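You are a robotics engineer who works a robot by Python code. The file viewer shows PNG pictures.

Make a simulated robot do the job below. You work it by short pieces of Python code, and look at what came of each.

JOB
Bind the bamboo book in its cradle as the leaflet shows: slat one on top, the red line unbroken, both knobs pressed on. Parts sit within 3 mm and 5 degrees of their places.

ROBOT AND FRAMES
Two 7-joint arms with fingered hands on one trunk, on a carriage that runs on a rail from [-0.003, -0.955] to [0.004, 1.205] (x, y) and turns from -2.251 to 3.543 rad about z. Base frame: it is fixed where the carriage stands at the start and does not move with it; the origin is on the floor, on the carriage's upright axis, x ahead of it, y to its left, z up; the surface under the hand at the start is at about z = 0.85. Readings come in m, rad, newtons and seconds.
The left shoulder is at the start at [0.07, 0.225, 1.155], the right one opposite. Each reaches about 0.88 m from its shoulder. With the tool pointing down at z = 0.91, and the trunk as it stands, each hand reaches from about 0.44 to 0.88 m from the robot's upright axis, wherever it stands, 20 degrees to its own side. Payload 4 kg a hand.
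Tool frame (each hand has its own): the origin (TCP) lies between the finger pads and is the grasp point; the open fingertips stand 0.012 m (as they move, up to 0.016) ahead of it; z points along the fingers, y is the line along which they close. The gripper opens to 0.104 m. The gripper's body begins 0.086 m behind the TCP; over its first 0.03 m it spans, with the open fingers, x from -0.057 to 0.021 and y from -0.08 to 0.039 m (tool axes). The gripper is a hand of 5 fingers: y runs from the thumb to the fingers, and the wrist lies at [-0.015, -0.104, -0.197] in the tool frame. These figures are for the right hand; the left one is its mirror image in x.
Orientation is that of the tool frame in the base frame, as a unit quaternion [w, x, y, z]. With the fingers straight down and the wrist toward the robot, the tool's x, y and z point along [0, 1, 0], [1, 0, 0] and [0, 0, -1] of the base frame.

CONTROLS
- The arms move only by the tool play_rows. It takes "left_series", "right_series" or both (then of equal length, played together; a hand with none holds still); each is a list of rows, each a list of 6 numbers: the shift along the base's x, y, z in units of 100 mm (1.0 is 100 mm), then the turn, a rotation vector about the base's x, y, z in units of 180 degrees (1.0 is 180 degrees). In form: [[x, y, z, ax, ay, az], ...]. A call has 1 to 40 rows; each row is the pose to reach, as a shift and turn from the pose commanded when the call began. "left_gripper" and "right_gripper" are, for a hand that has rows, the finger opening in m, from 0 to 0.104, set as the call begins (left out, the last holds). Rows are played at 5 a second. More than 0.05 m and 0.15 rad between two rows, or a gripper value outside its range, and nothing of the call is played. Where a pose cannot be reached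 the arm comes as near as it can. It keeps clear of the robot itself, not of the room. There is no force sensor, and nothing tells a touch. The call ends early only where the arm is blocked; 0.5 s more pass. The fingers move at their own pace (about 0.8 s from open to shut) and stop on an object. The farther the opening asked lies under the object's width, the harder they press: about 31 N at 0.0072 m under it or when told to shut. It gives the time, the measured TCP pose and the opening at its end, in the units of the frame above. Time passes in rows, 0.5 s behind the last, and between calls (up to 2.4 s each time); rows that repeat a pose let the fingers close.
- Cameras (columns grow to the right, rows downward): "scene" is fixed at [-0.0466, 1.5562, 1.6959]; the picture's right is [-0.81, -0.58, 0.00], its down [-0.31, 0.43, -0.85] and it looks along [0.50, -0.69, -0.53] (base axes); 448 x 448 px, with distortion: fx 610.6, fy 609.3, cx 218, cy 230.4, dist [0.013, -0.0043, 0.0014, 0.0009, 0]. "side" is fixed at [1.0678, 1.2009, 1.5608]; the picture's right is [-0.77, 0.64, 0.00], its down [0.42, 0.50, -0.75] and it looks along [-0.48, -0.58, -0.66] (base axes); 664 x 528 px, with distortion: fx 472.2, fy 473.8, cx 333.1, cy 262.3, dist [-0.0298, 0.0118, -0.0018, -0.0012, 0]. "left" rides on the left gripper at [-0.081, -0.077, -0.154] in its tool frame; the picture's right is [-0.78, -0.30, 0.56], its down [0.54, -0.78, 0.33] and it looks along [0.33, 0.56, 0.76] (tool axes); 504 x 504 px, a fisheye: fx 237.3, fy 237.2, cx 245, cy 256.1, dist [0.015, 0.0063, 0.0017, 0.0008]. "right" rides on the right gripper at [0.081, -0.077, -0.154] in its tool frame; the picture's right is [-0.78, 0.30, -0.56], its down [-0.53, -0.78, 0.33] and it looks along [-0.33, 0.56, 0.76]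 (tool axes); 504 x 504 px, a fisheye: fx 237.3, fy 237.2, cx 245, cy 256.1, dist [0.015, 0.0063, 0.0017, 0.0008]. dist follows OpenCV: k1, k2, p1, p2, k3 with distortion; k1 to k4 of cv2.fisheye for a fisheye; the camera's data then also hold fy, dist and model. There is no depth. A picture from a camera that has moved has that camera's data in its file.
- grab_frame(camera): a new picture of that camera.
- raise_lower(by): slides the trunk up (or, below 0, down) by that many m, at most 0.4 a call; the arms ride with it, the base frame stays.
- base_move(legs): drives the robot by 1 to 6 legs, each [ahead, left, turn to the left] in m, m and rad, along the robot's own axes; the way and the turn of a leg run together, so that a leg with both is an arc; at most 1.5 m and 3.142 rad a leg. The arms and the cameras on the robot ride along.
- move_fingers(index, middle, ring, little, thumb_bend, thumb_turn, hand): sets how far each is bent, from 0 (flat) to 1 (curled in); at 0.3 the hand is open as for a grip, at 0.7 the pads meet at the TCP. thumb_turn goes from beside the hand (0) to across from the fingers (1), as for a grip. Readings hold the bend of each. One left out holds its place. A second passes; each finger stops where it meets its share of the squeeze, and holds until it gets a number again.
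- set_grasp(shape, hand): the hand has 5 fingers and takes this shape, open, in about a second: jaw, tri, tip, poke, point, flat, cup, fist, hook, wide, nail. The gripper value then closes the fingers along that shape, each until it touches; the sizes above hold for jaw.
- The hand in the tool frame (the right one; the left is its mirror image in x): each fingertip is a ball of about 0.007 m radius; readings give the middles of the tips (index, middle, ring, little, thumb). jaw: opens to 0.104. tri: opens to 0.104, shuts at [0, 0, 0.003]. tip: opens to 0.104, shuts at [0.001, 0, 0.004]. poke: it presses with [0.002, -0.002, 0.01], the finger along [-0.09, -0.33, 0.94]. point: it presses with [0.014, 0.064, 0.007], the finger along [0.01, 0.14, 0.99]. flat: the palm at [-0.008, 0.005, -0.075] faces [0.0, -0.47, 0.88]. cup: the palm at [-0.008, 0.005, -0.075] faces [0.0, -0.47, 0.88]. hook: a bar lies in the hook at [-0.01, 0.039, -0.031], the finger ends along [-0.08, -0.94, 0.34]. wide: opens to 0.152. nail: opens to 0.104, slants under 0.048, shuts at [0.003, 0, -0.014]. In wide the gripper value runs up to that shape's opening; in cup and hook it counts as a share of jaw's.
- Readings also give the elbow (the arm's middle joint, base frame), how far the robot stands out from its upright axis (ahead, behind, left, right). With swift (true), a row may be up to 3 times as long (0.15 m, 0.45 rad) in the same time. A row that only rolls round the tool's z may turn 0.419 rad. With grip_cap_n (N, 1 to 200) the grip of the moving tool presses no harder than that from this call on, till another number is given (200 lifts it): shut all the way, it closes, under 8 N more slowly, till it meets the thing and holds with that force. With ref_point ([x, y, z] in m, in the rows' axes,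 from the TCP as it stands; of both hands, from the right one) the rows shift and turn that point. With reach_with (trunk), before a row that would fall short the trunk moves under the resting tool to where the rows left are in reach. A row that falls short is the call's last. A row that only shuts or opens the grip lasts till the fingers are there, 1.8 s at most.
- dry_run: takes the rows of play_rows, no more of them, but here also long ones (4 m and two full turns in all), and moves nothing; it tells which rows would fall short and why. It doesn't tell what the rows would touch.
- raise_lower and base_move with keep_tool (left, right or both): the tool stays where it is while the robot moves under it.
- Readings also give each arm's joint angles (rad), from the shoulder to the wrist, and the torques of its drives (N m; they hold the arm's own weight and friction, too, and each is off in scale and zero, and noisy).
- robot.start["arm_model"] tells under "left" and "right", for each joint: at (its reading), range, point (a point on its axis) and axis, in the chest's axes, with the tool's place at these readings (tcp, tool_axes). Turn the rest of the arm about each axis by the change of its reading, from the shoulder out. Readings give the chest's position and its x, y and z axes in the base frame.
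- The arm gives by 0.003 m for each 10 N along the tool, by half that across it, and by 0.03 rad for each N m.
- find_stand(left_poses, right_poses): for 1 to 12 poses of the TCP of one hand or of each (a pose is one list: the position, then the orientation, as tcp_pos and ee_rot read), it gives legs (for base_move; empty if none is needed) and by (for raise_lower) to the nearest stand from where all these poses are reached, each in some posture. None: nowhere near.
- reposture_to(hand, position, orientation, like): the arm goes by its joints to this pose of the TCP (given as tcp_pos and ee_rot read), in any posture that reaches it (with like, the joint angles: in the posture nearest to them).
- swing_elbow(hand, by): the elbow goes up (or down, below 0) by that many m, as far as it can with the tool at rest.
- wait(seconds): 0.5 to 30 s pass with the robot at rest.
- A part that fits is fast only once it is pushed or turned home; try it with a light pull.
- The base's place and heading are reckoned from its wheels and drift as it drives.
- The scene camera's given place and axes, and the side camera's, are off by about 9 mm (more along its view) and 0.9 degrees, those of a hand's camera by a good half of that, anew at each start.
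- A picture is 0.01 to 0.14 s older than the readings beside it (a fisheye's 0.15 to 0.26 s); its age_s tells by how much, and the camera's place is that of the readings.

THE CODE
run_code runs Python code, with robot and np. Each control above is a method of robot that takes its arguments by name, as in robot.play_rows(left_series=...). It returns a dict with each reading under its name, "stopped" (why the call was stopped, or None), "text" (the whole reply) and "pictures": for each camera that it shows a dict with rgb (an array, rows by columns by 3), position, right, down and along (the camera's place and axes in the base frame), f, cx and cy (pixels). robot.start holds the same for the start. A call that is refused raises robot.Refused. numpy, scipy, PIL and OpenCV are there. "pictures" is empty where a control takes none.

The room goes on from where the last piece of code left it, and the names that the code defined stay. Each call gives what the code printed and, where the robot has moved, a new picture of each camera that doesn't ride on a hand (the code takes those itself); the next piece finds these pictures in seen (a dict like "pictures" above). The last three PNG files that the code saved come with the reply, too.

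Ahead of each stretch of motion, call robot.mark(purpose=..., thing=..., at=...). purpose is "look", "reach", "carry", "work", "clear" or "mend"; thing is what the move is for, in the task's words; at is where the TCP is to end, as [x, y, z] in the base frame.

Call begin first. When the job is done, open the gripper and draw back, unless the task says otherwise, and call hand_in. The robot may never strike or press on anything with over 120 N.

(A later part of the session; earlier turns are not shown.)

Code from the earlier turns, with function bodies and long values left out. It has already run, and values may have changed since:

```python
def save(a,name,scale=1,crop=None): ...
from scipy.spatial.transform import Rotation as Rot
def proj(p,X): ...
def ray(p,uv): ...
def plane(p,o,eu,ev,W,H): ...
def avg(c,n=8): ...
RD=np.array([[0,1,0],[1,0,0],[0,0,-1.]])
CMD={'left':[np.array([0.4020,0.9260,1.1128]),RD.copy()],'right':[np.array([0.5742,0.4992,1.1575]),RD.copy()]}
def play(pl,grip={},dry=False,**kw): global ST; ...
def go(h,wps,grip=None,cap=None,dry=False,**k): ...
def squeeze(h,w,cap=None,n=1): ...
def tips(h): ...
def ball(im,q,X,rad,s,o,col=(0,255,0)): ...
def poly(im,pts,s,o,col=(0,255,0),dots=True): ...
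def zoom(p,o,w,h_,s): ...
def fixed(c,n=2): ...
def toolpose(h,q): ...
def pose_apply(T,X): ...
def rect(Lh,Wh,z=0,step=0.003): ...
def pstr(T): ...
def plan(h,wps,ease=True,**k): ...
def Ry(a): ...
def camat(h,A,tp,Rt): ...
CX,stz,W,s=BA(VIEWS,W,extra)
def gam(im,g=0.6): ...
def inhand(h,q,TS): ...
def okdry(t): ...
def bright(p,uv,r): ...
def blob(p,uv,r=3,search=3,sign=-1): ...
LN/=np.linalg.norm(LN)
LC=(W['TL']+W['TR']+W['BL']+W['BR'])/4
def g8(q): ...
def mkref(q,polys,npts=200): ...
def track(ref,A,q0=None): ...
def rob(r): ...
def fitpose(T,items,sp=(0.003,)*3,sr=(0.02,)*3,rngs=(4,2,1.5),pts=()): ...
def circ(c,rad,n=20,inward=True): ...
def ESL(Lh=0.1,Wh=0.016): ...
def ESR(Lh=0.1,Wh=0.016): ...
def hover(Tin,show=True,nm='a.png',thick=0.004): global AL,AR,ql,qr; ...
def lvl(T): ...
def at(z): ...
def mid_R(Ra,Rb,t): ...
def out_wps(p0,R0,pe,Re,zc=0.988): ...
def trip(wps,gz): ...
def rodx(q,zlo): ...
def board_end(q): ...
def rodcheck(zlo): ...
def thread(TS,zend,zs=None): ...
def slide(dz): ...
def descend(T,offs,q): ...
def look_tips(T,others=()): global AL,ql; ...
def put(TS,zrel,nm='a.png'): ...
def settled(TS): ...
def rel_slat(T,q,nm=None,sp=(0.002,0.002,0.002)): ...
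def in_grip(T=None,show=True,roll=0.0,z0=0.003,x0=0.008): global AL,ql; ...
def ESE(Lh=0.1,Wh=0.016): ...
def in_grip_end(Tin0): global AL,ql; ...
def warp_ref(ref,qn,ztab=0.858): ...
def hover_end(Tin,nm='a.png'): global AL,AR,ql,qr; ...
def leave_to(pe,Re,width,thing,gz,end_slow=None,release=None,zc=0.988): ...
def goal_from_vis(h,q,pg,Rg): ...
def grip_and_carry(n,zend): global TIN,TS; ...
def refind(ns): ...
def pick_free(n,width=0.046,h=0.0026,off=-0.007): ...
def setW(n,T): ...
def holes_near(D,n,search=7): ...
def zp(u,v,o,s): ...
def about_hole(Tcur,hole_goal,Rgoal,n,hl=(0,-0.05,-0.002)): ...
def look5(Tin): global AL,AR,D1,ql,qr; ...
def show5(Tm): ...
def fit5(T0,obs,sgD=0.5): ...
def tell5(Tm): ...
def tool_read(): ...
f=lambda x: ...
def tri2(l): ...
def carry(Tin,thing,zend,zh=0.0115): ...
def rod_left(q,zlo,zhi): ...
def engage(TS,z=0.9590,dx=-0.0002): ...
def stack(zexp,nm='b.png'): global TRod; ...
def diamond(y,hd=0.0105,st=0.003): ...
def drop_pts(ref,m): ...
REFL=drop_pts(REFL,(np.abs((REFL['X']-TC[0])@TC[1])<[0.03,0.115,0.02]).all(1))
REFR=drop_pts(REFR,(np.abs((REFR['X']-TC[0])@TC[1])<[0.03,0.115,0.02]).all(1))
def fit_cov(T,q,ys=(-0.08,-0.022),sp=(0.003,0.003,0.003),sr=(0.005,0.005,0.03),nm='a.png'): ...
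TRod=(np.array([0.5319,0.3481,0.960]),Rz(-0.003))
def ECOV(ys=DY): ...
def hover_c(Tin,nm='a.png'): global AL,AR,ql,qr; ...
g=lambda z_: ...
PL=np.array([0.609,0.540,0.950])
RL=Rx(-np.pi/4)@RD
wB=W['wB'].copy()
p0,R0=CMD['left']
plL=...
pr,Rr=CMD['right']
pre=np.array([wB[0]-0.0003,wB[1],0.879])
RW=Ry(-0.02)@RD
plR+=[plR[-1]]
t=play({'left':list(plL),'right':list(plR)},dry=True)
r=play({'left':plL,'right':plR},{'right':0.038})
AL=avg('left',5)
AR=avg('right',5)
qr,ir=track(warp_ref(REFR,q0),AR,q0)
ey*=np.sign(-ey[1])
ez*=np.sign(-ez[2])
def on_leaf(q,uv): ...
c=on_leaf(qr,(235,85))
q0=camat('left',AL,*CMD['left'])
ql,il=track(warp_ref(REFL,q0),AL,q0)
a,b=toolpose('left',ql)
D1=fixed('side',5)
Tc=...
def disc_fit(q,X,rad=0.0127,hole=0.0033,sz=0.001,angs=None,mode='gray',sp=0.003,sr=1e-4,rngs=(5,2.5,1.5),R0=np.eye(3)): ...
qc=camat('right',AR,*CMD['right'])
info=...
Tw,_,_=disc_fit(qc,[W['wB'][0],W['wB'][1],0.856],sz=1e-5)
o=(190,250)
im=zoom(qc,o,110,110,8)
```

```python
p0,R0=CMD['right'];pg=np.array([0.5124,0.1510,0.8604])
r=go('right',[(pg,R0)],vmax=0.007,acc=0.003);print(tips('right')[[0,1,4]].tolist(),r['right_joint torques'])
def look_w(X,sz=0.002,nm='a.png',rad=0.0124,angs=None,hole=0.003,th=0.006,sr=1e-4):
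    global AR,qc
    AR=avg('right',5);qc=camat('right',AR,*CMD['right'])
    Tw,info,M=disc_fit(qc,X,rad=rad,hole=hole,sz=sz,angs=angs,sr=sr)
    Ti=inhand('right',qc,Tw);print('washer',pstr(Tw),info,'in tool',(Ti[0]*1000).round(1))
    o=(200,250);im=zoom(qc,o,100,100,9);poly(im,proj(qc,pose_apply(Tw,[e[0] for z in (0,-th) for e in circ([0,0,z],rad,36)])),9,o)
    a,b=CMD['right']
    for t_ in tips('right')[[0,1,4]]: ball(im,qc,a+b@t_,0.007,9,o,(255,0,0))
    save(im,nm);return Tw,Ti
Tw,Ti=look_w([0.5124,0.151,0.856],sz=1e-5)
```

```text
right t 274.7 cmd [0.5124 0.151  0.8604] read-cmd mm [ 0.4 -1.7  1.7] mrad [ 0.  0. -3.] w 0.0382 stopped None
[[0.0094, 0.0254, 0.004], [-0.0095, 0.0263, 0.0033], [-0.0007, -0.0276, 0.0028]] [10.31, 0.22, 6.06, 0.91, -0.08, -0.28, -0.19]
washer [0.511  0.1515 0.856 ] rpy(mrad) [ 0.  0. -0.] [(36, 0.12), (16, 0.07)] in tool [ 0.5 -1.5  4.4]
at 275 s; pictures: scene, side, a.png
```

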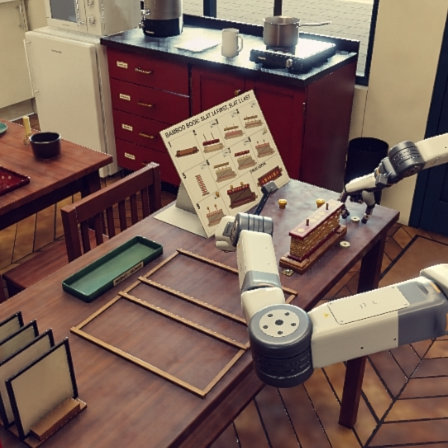

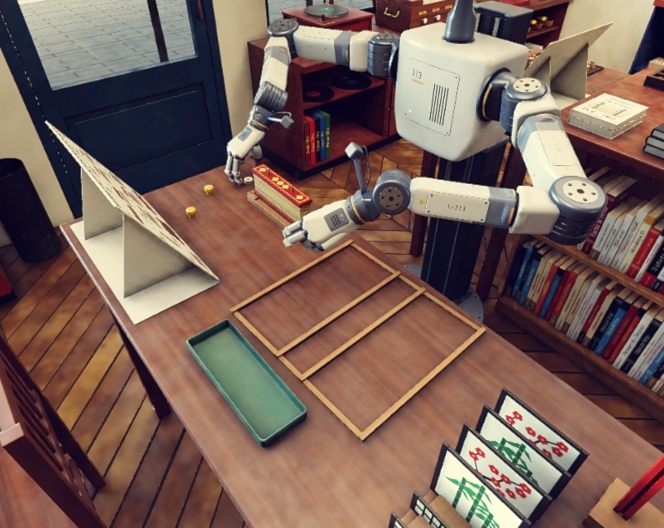

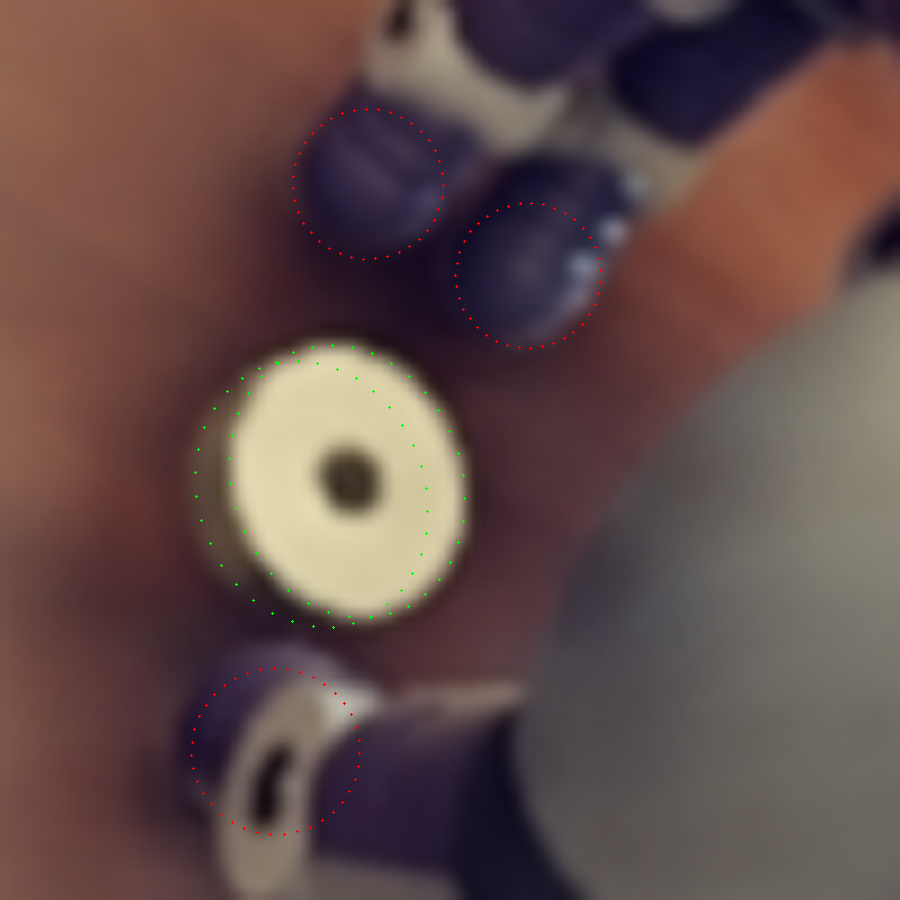

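```python
r=squeeze('right',0.0,cap=8);print(tips('right')[[0,1,4]].tolist(),r['right_joint torques'])
Tw,Ti=look_w([0.5115,0.1513,0.855],sz=1e-5)
```

```text
right t 276.3 cmd [0.5124 0.151  0.8604] read-cmd mm [-0.1 -1.3  2. ] mrad [-1.  2. -1.] w 0.0118 stopped None
[[0.0093, 0.0109, 0.0042], [-0.0092, 0.0127, 0.0044], [-0.0003, -0.0195, 0.0044]] [9.09, 1.63, 6.03, 0.9, -0.51, -0.38, -0.11]
washer [0.5082 0.1501 0.855 ] rpy(mrad) [ 0.  0. -0.] [(27, 0.33), (16, 0.12)] in tool [-0.9 -4.3  5.3]
at 276 s; pictures: scene, side, a.png
```

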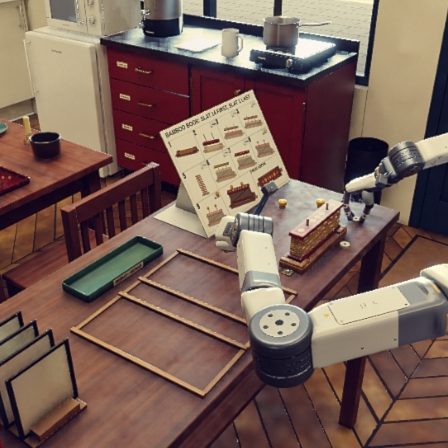

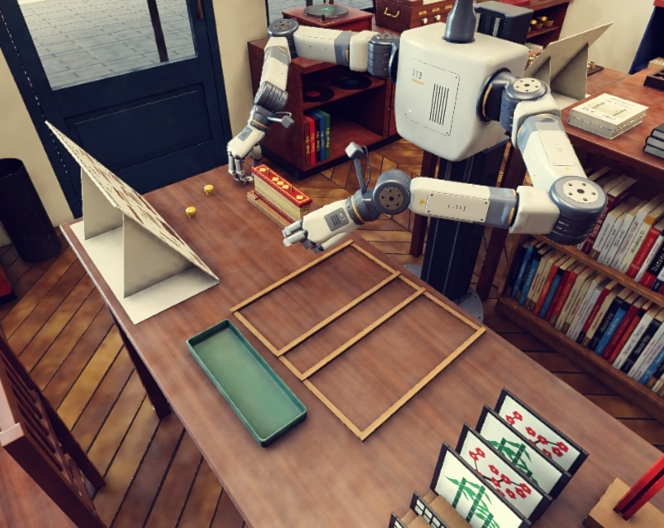

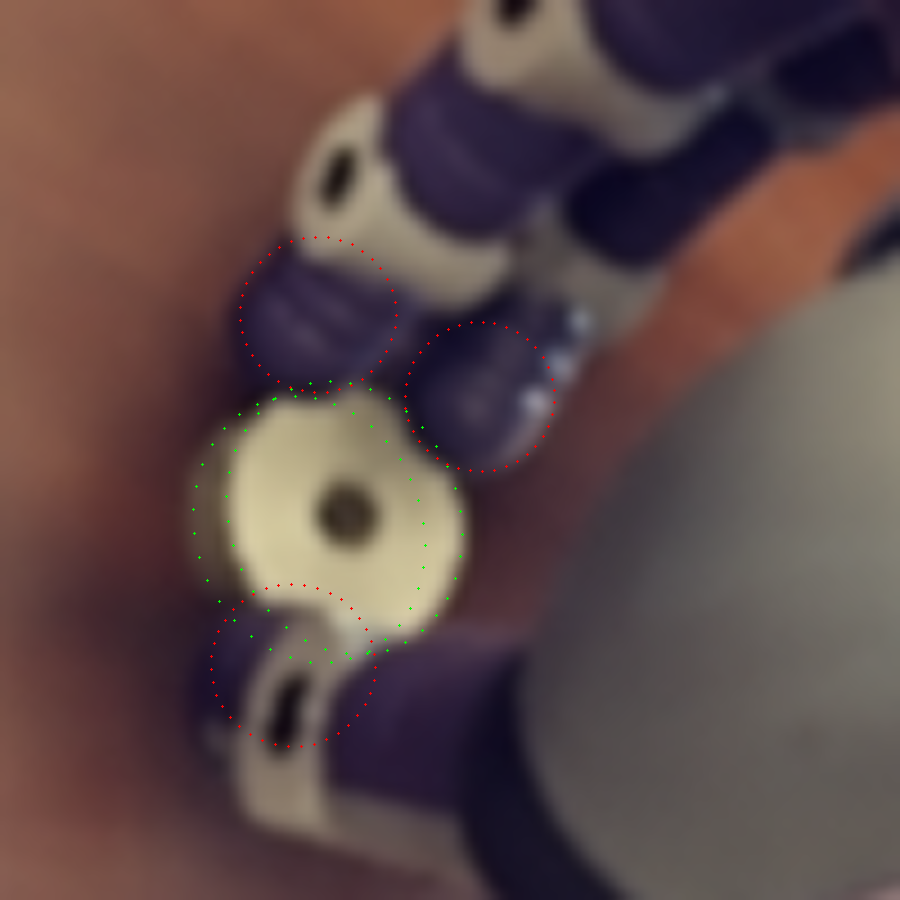

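```python
robot.mark(purpose="carry",thing="first washer onto the right rod",at=[0.536,0.299,0.956])
p0,R0=CMD['right']
r=go('right',[(p0+[0,0,0.017],R0)],vmax=0.007,acc=0.003,ease=False);print(tips('right')[[0,1,4]].tolist(),r['right_joint torques'])
a,b=CMD['right'];Tw,Ti=look_w(a+b@Ti[0],sz=0.001)
```

```text
right t 277.6 cmd [0.5124 0.151  0.8774] read-cmd mm [-1.   0.3 -0.3] mrad [-1.  2. -3.] w 0.0082 stopped None
[[0.0081, 0.0068, 0.0044], [-0.0094, 0.0096, 0.0043], [-0.0008, -0.0151, 0.0029]] [11.74, 0.7, 7.34, 0.84, -0.43, -0.45, -0.1]
washer [0.5071 0.1498 0.872 ] rpy(mrad) [-0. -0.  0.] [(18, 0.45), (10, 0.41)] in tool [-1.2 -5.4  5.3]
at 278 s; pictures: scene, side, a.png
```

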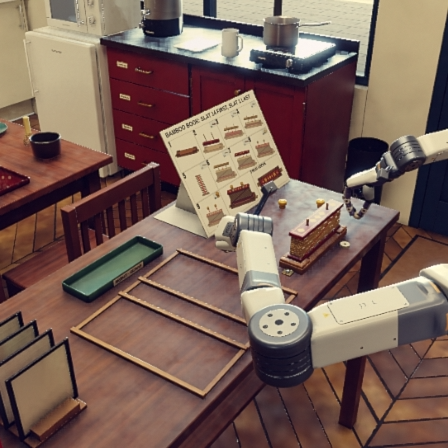

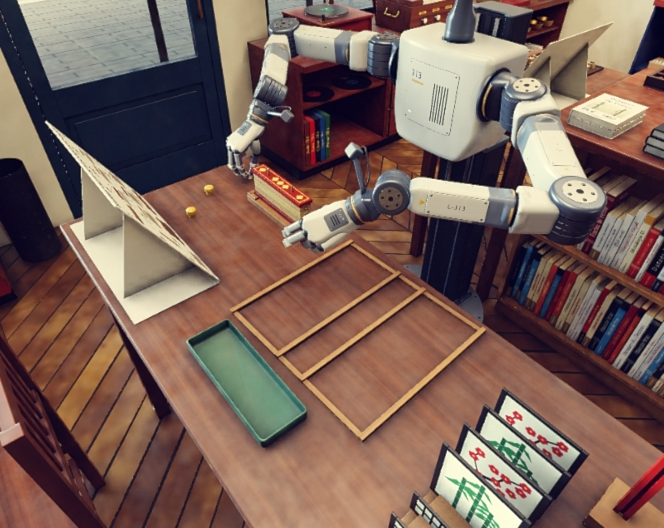

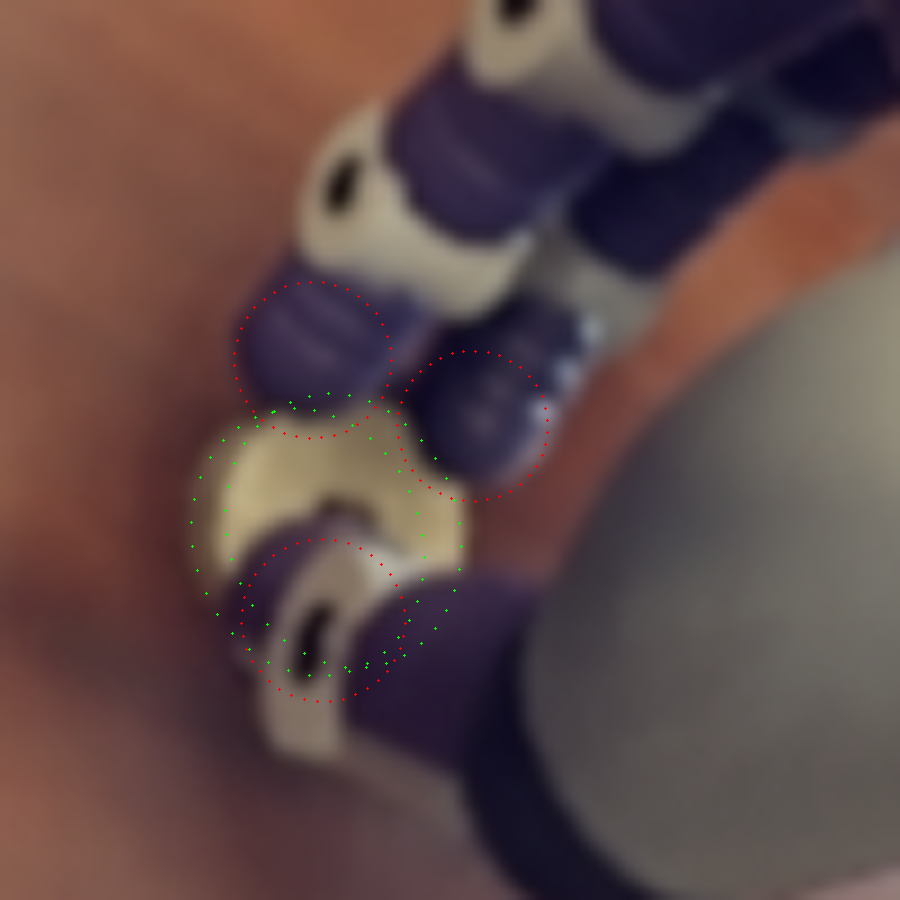

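```python
S1=fixed('scene',6);c=proj(S1,np.array([0.51,0.15,0.866])).astype(int);o=(c[0]-20,c[1]-25)
im=zoom(S1,o,40,45,20)
poly(im,proj(S1,np.array([[0.508+0.0124*np.cos(t),0.15+0.0124*np.sin(t),z] for t in np.linspace(0,6.28,30) for z in (0.856,0.872)])),20,o)
save(gam(im,0.7),'a.png')
D1=fixed('side',6);c=proj(D1,np.array([0.51,0.15,0.866])).astype(int);o=(c[0]-20,c[1]-25)
im=zoom(D1,o,40,45,20)
poly(im,proj(D1,np.array([[0.508+0.0124*np.cos(t),0.15+0.0124*np.sin(t),z] for t in np.linspace(0,6.28,30) for z in (0.856,0.872)])),20,o)
save(gam(im,0.7),'b.png')
```

```text
at 278 s; pictures: a.png, b.png
```

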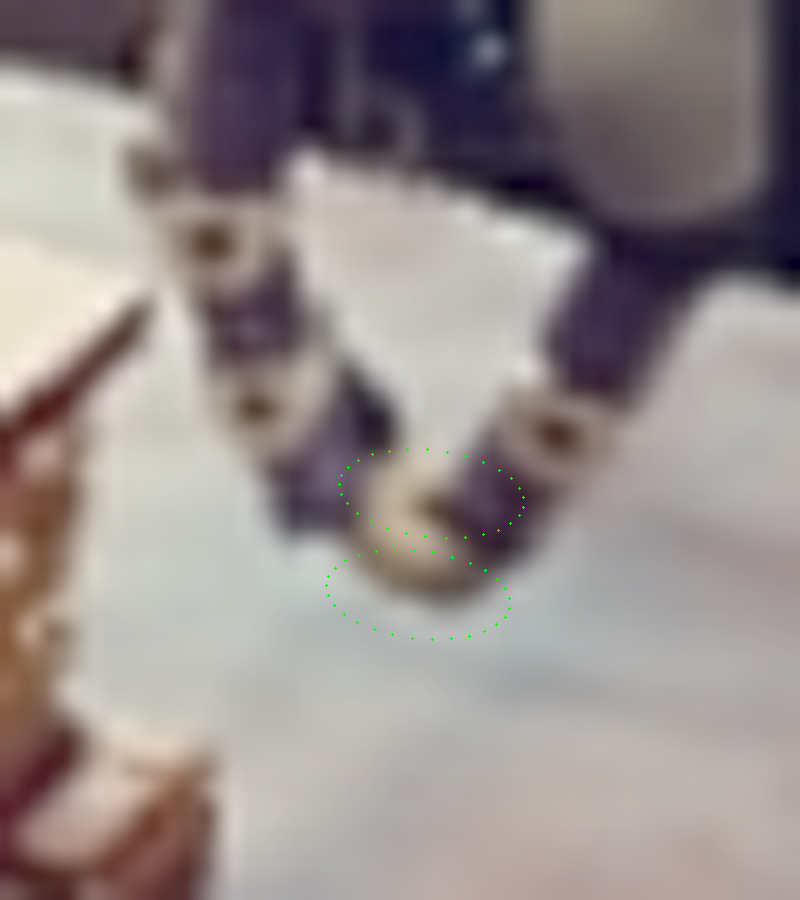

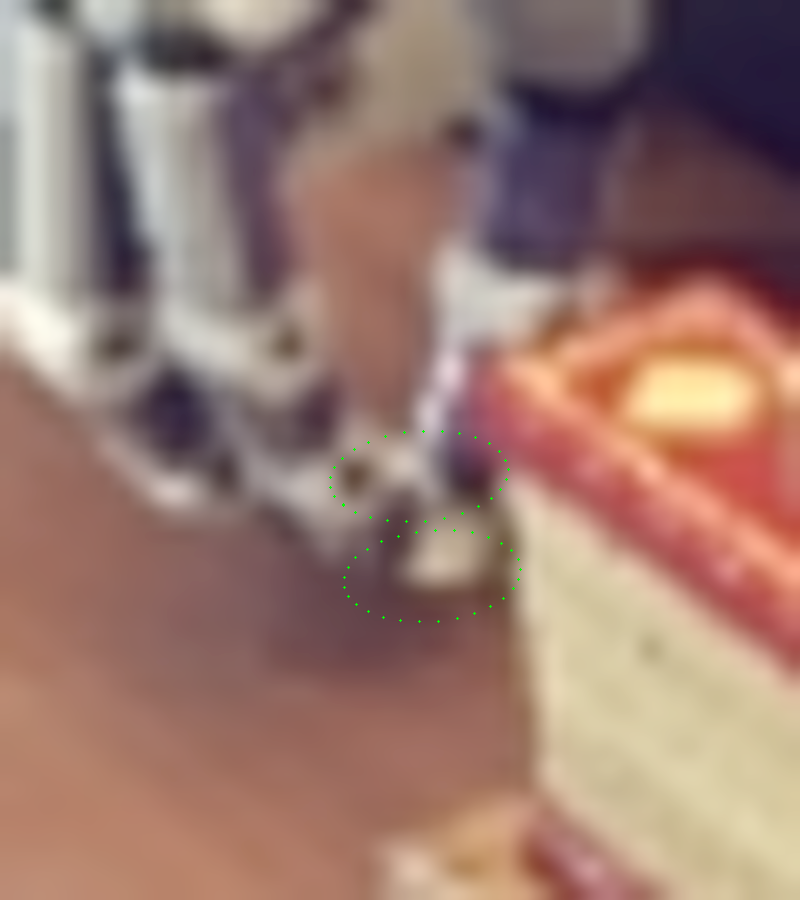

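```python
robot.mark(purpose="mend",thing="first washer, tipped in the grip: set down for a nail pinch",at=[0.510,0.151,0.868])
p0,R0=CMD['right']
r=play({'right':[(p0+[0,0,-0.005],R0),(p0+[0,0,-0.0085],R0),(p0+[0,0,-0.0095],R0)]});print(tips('right')[[0,1,4]].tolist())
r=squeeze('right',0.045);print(tips('right')[[0,1,4]].tolist())
AR=avg('right',4);qc=camat('right',AR,*CMD['right']);save(zoom(qc,(180,230),140,140,7),'a.png')
```

```text
right t 278.6 cmd [0.5124 0.151  0.8679] read-cmd mm [0.2 0.3 0.3] mrad [-1.  2. -3.] w 0.0086 stopped None
[[0.0082, 0.0062, 0.0023], [-0.0094, 0.0096, 0.0043], [-0.0005, -0.0137, 0.0033]]
right t 279.7 cmd [0.5124 0.151  0.8679] read-cmd mm [0.1 0.2 0.4] mrad [-1.  2. -3.] w 0.0434 stopped None
[[0.0089, 0.0299, 0.0034], [-0.0089, 0.0297, 0.0037], [0.0001, -0.0301, 0.0028]]
at 280 s; pictures: scene, side, a.png
```

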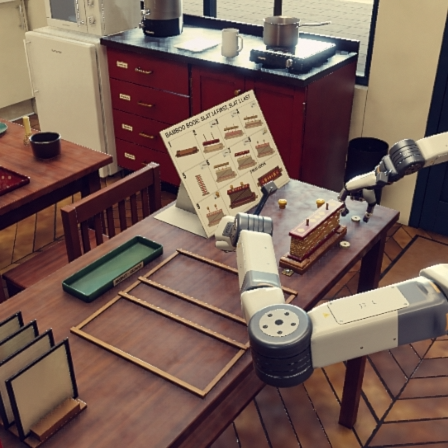

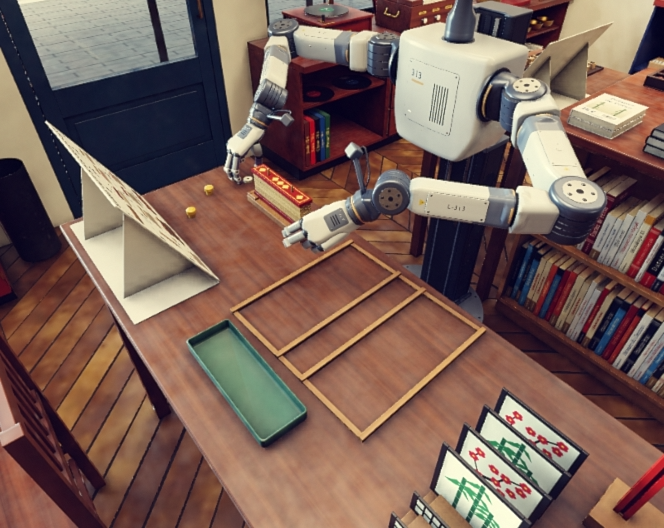

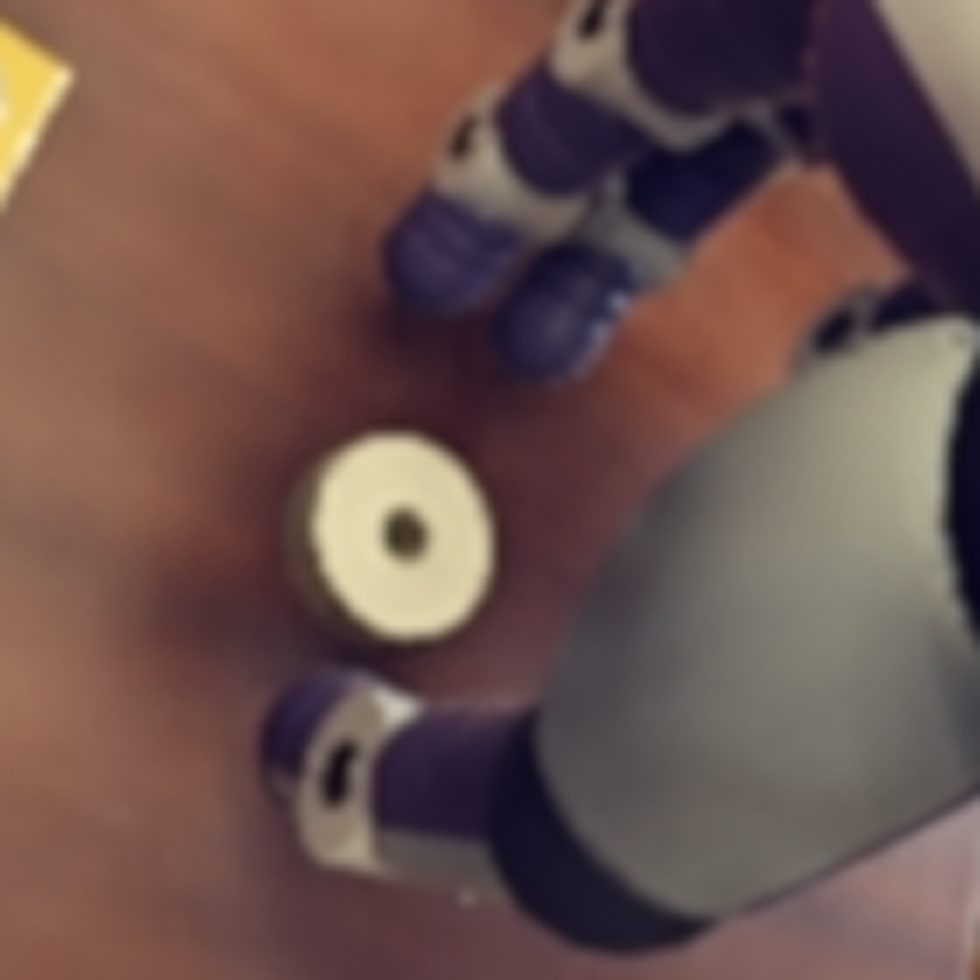

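```python
Tw,Ti=look_w([0.508,0.150,0.8563],sz=1e-5)
WB=Tw[0].copy()
p0,R0=CMD['right'];pre=np.array([WB[0],WB[1]-0.002,0.877])
r=play({'right':[((p0+pre)/2,mid_R(R0,RD,0.5)),(pre,RD)]})
ST=robot.set_grasp(shape='nail',hand='right');print(ST['right_fingertips'],ST['right_gripper_width'],ST['right_bend'])
r=squeeze('right',0.035);print(tips('right').tolist(),r['right_bend'])
AR=avg('right',5);qc=camat('right',AR,*CMD['right']);o=(170,210);im=zoom(qc,o,160,160,6)
a,b=CMD['right']
for t_ in tips('right')[[0,1,4]]: ball(im,qc,a+b@t_,0.007,6,o,(255,0,0))
save(im,'a.png')
S1=fixed('scene',6);c=proj(S1,np.array([0.51,0.15,0.876])).astype(int);o=(c[0]-22,c[1]-28);save(gam(zoom(S1,o,45,45,20),0.7),'b.png')
```

```text
washer [0.5116 0.1479 0.8563] rpy(mrad) [-0.  0. -0.] [(36, 0.1), (16, 0.14)] in tool [-3.1 -1.  11.6]
right t 280.5 cmd [0.5116 0.1459 0.877 ] read-cmd mm [0.6 1.2 1.2] mrad [ 3.  0. -3.] w 0.0439 stopped None
[[0.0003, 0.0545, 0.0034], [-0.009, -0.0027, -0.0442], [-0.0249, -0.0063, -0.0543], [-0.0367, -0.0079, -0.062], [-0.0003, -0.0589, 0.002]] 0.094 [0.32, 0.91, 0.95, 0.96, 0.34, 0.98]
right t 283.3 cmd [0.5116 0.1459 0.877 ] read-cmd mm [0.8 1.4 1.2] mrad [ 3. -3. -3.] w 0.0347 stopped None
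[[0.0019, 0.0243, -0.0141], [-0.0088, -0.0042, -0.0469], [-0.025, -0.0074, -0.0556], [-0.0367, -0.0079, -0.062], [0.0004, -0.0249, -0.0158]] [0.68, 0.93, 0.95, 0.96, 0.47, 1.0]
at 283 s; pictures: scene, side, a.png, b.png
```

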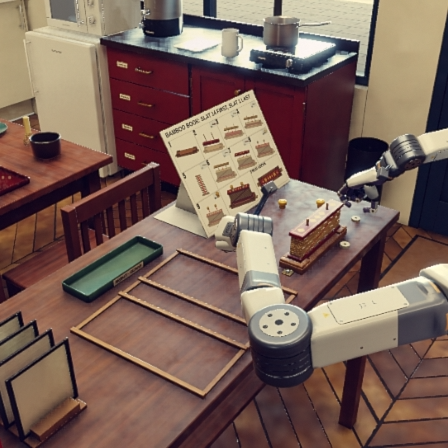

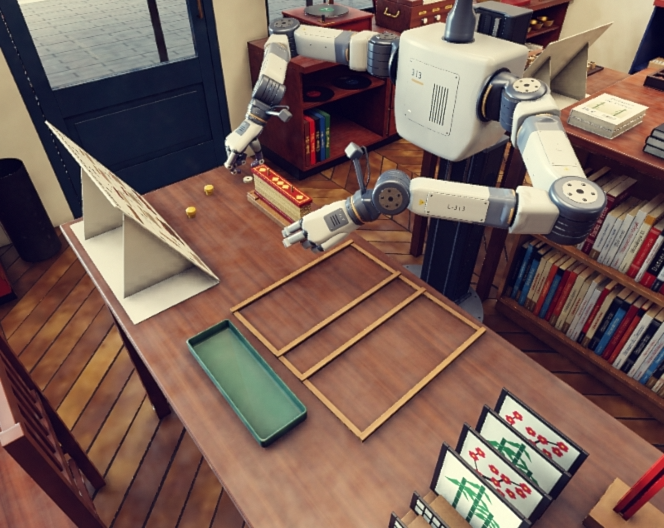

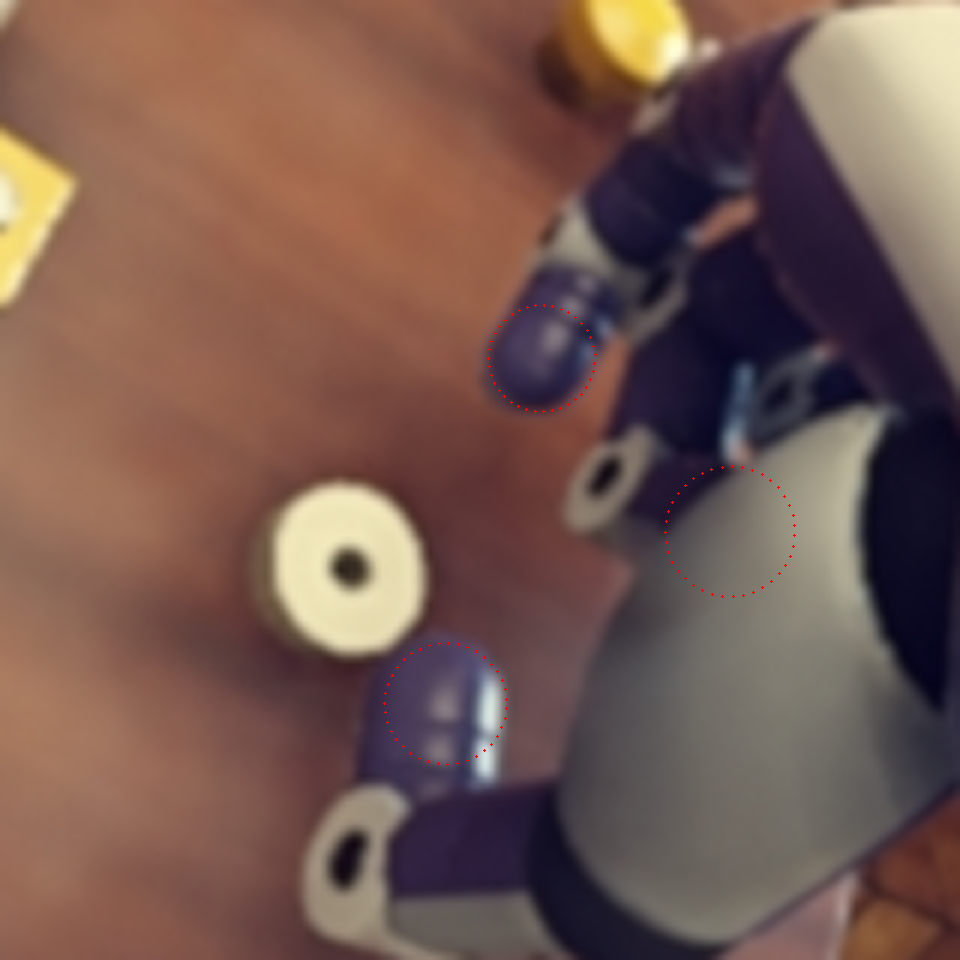

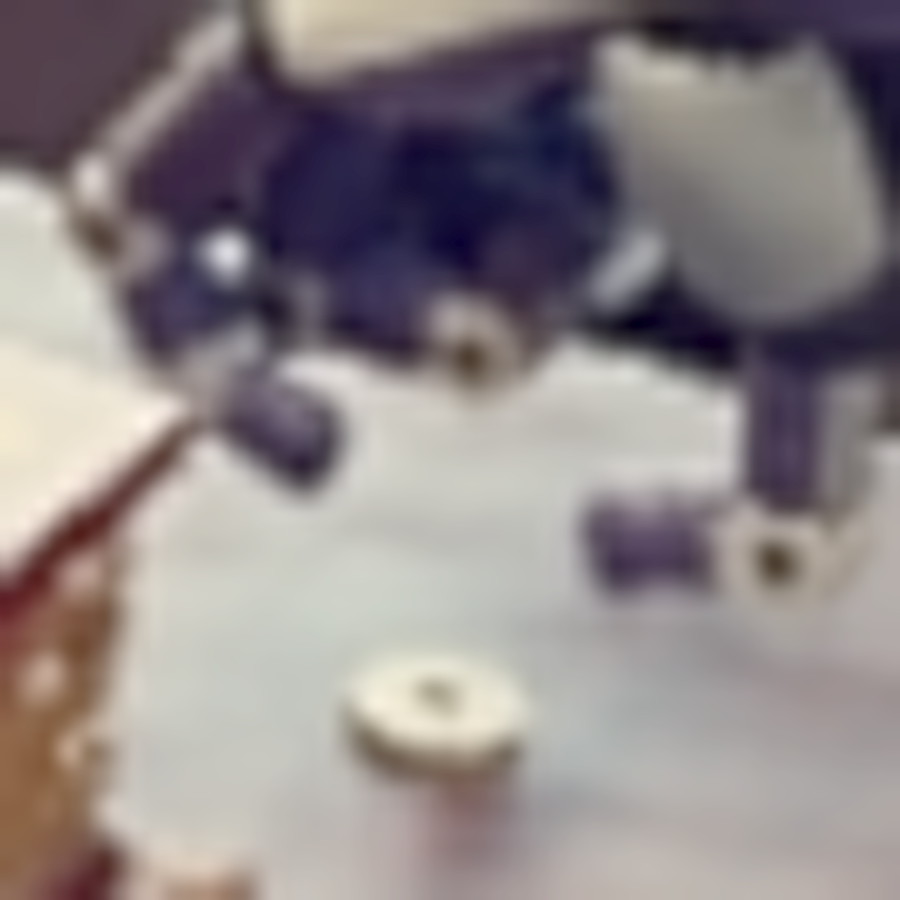

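```python
Tw,info,M=disc_fit(qc,[WB[0],WB[1],0.8563-0.001],rad=0.0124,hole=0.003,sz=1e-5);print(pstr(Tw),info)
robot.mark(purpose="reach",thing="first washer",at=[0.512,0.147,0.841])
pg=np.array([Tw[0][0]+0.0003,Tw[0][1]-0.0014,0.8410])
p0,R0=CMD['right']
r=go('right',[(np.array([pg[0],pg[1],0.862]),RD),(pg,RD)],vmax=0.012,acc=0.005,rnd=0.004,slow=[(-0.007,None,0.003)]);print(tips('right')[[0,4]].tolist(),r['right_joint torques'])
def look_n(X,sz=1e-5,nm='a.png',sr=1e-4,angs=None):
    global AR,qc
    AR=avg('right',5);qc=camat('right',AR,*CMD['right'])
    Tw,info,M=disc_fit(qc,X,rad=0.0124,hole=0.003,sz=sz,angs=angs,sr=sr)
    Ti=inhand('right',qc,Tw);print('washer',pstr(Tw),info,'in tool',(Ti[0]*1000).round(1))
    o=(205,250);im=zoom(qc,o,100,100,9);poly(im,proj(qc,pose_apply(Tw,[e[0] for z in (0,-0.006) for e in circ([0,0,z],0.0124,36)])),9,o)
    a,b=CMD['right']
    for t_ in tips('right')[[0,4]]: ball(im,qc,a+b@t_,0.007,9,o,(255,0,0))
    save(im,nm);return Tw,Ti
ez=r['right_tcp_pos'][2]-pg[2]
Tw,Ti=look_n([Tw[0][0],Tw[0][1],0.8563-ez])
S1=fixed('scene',6);c=proj(S1,np.array([0.51,0.15,0.86])).astype(int);o=(c[0]-22,c[1]-28);save(gam(zoom(S1,o,45,45,20),0.7),'b.png')
```

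```text
[0.5121 0.1469 0.8553] rpy(mrad) [-0. -0.  0.] [(36, 0.08), (16, 0.18)]
right t 284.9 cmd [0.5124 0.1455 0.841 ] read-cmd mm [-0.6 -0.1  2.6] mrad [ 3. -6.  0.] w 0.0356 stopped None
[[0.0018, 0.0254, -0.0135], [0.0015, -0.0263, -0.0148]] [10.07, 1.55, 6.6, 1.34, -0.17, -0.35, -0.08]
washer [0.5119 0.1473 0.8537] rpy(mrad) [ 0.  0. -0.] [(36, 0.12), (16, 0.11)] in tool [  1.8  -0.5 -12.7]
at 285 s; pictures: scene, side, a.png, b.png
```

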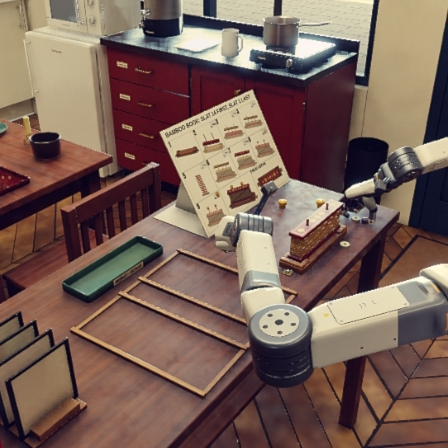

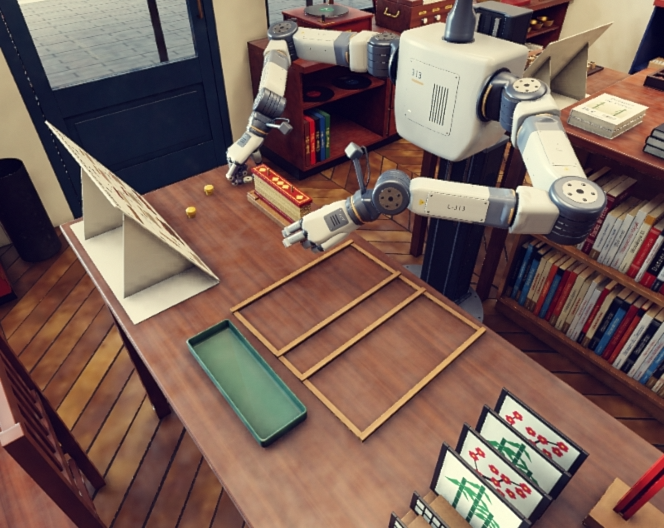

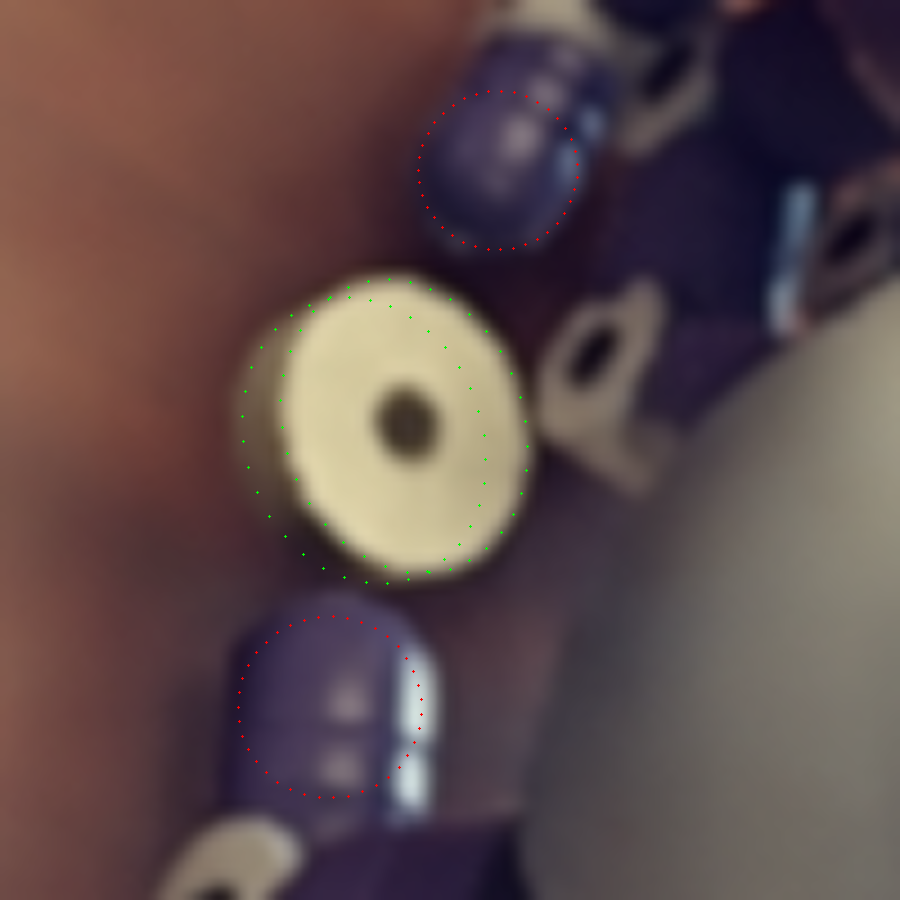

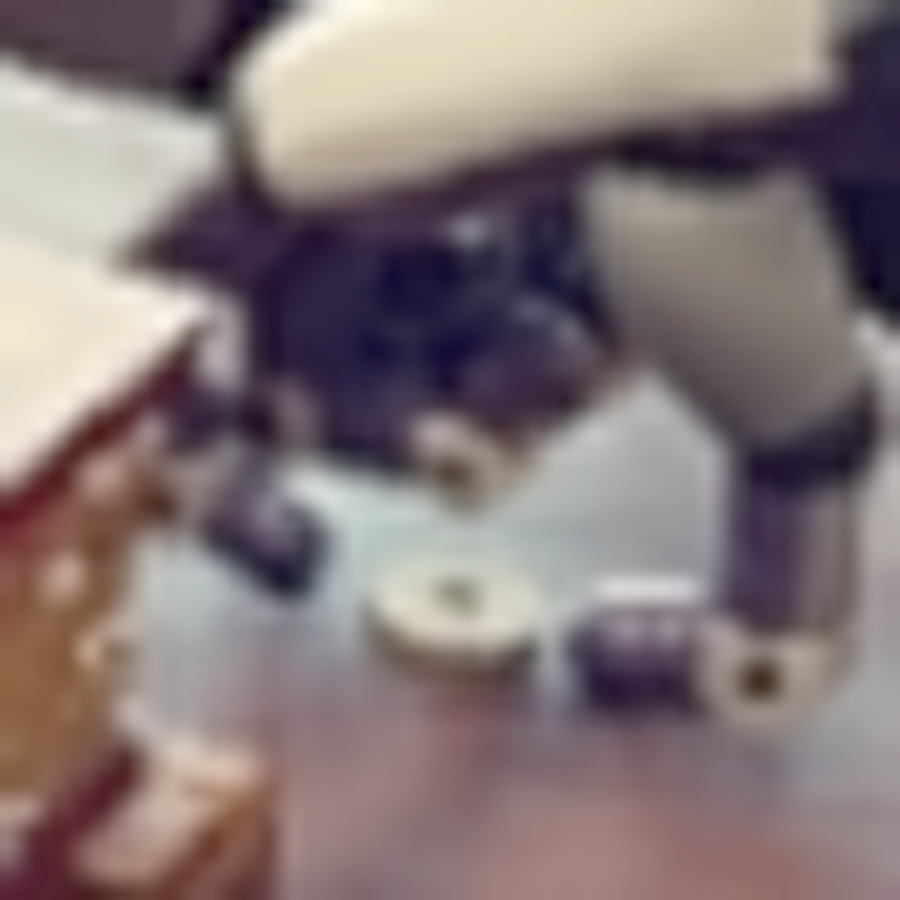

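```python
r=squeeze('right',0.0,cap=5);print(tips('right')[[0,4]].tolist(),r['right_joint torques'])
ez=r['right_tcp_pos'][2]-CMD['right'][0][2]
Tw,Ti=look_n([Tw[0][0],Tw[0][1],0.8563-ez])
S1=fixed('scene',6);c=proj(S1,np.array([0.51,0.15,0.86])).astype(int);o=(c[0]-22,c[1]-28);save(gam(zoom(S1,o,45,45,20),0.7),'b.png')
```

```text
right t 285.7 cmd [0.5124 0.1455 0.841 ] read-cmd mm [-0.5  0.1  2.6] mrad [ 3. -6.  0.] w 0.0246 stopped None
[[0.0031, 0.0185, -0.014], [0.0016, -0.021, -0.0144]] [9.82, 1.76, 6.1, 1.76, 0.03, -0.07, -0.19]
washer [0.512  0.147  0.8537] rpy(mrad) [ 0.  0. -0.] [(36, 0.11), (16, 0.05)] in tool [  1.4  -0.4 -12.7]
at 286 s; pictures: scene, side, a.png, b.png
```

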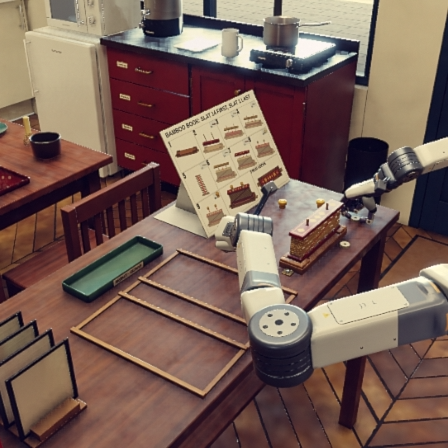

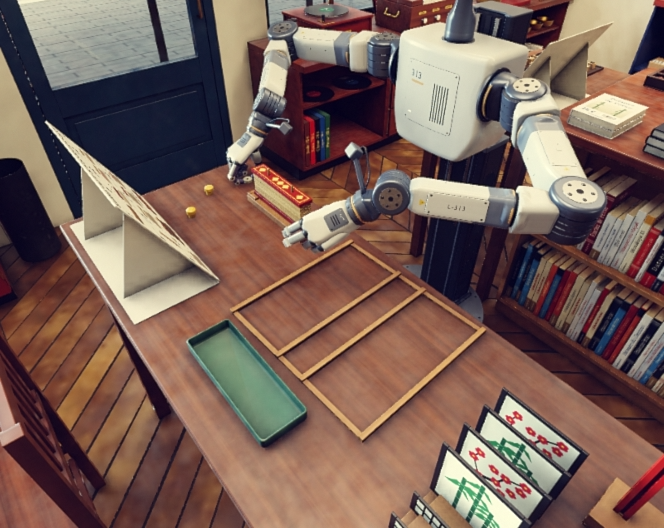

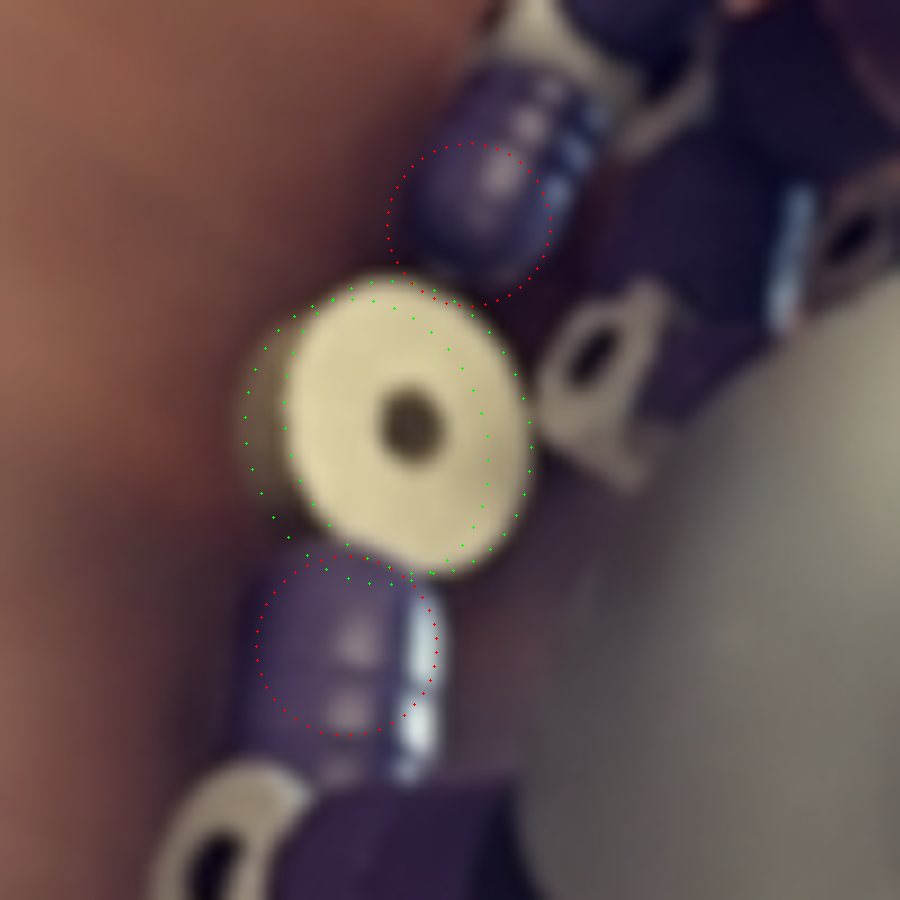

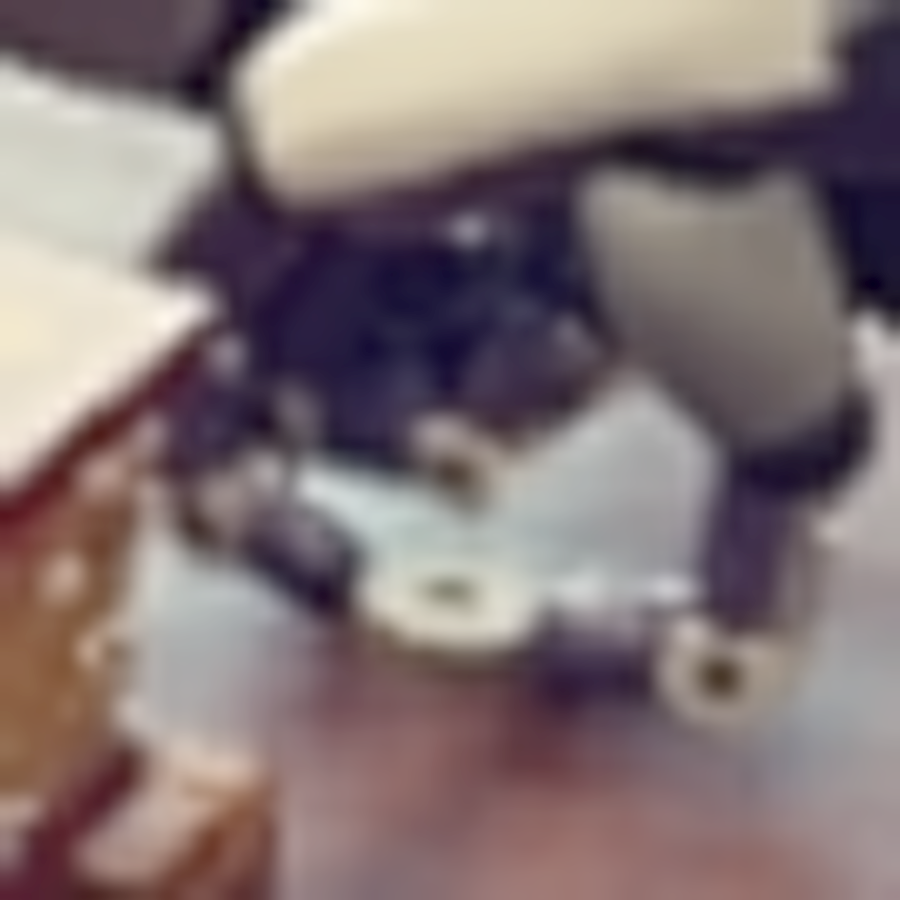

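```python
robot.mark(purpose="carry",thing="first washer onto the right rod",at=[0.532,0.297,0.939])
p0,R0=CMD['right']
r=play({'right':[(p0+[0,0,z],R0) for z in (0.002,0.008,0.016,0.018)]});print(tips('right')[[0,4]].tolist(),r['right_joint torques'])
a,b=CMD['right'];Tw,Ti=look_n(a+b@Ti[0],sz=0.001,sr=0.15)
S1=fixed('scene',6);c=proj(S1,np.array([0.51,0.15,0.87])).astype(int);o=(c[0]-22,c[1]-28);save(gam(zoom(S1,o,45,45,20),0.7),'b.png')
```

```text
right t 287.8 cmd [0.5124 0.1455 0.859 ] read-cmd mm [-0.2 -0.2 -0.9] mrad [ 4. -4.  0.] w 0.0173 stopped None
[[0.0033, 0.0127, -0.0132], [0.0016, -0.021, -0.0144]] [11.22, 1.34, 7.29, 1.0, -0.41, -0.46, -0.1]
washer [0.5105 0.1469 0.8713] rpy(mrad) [ 26.6 -19.5  -0. ] [(27, 0.09), (16, 0.08)] in tool [  1.3  -1.9 -12.3]
at 288 s; pictures: scene, side, a.png, b.png
```

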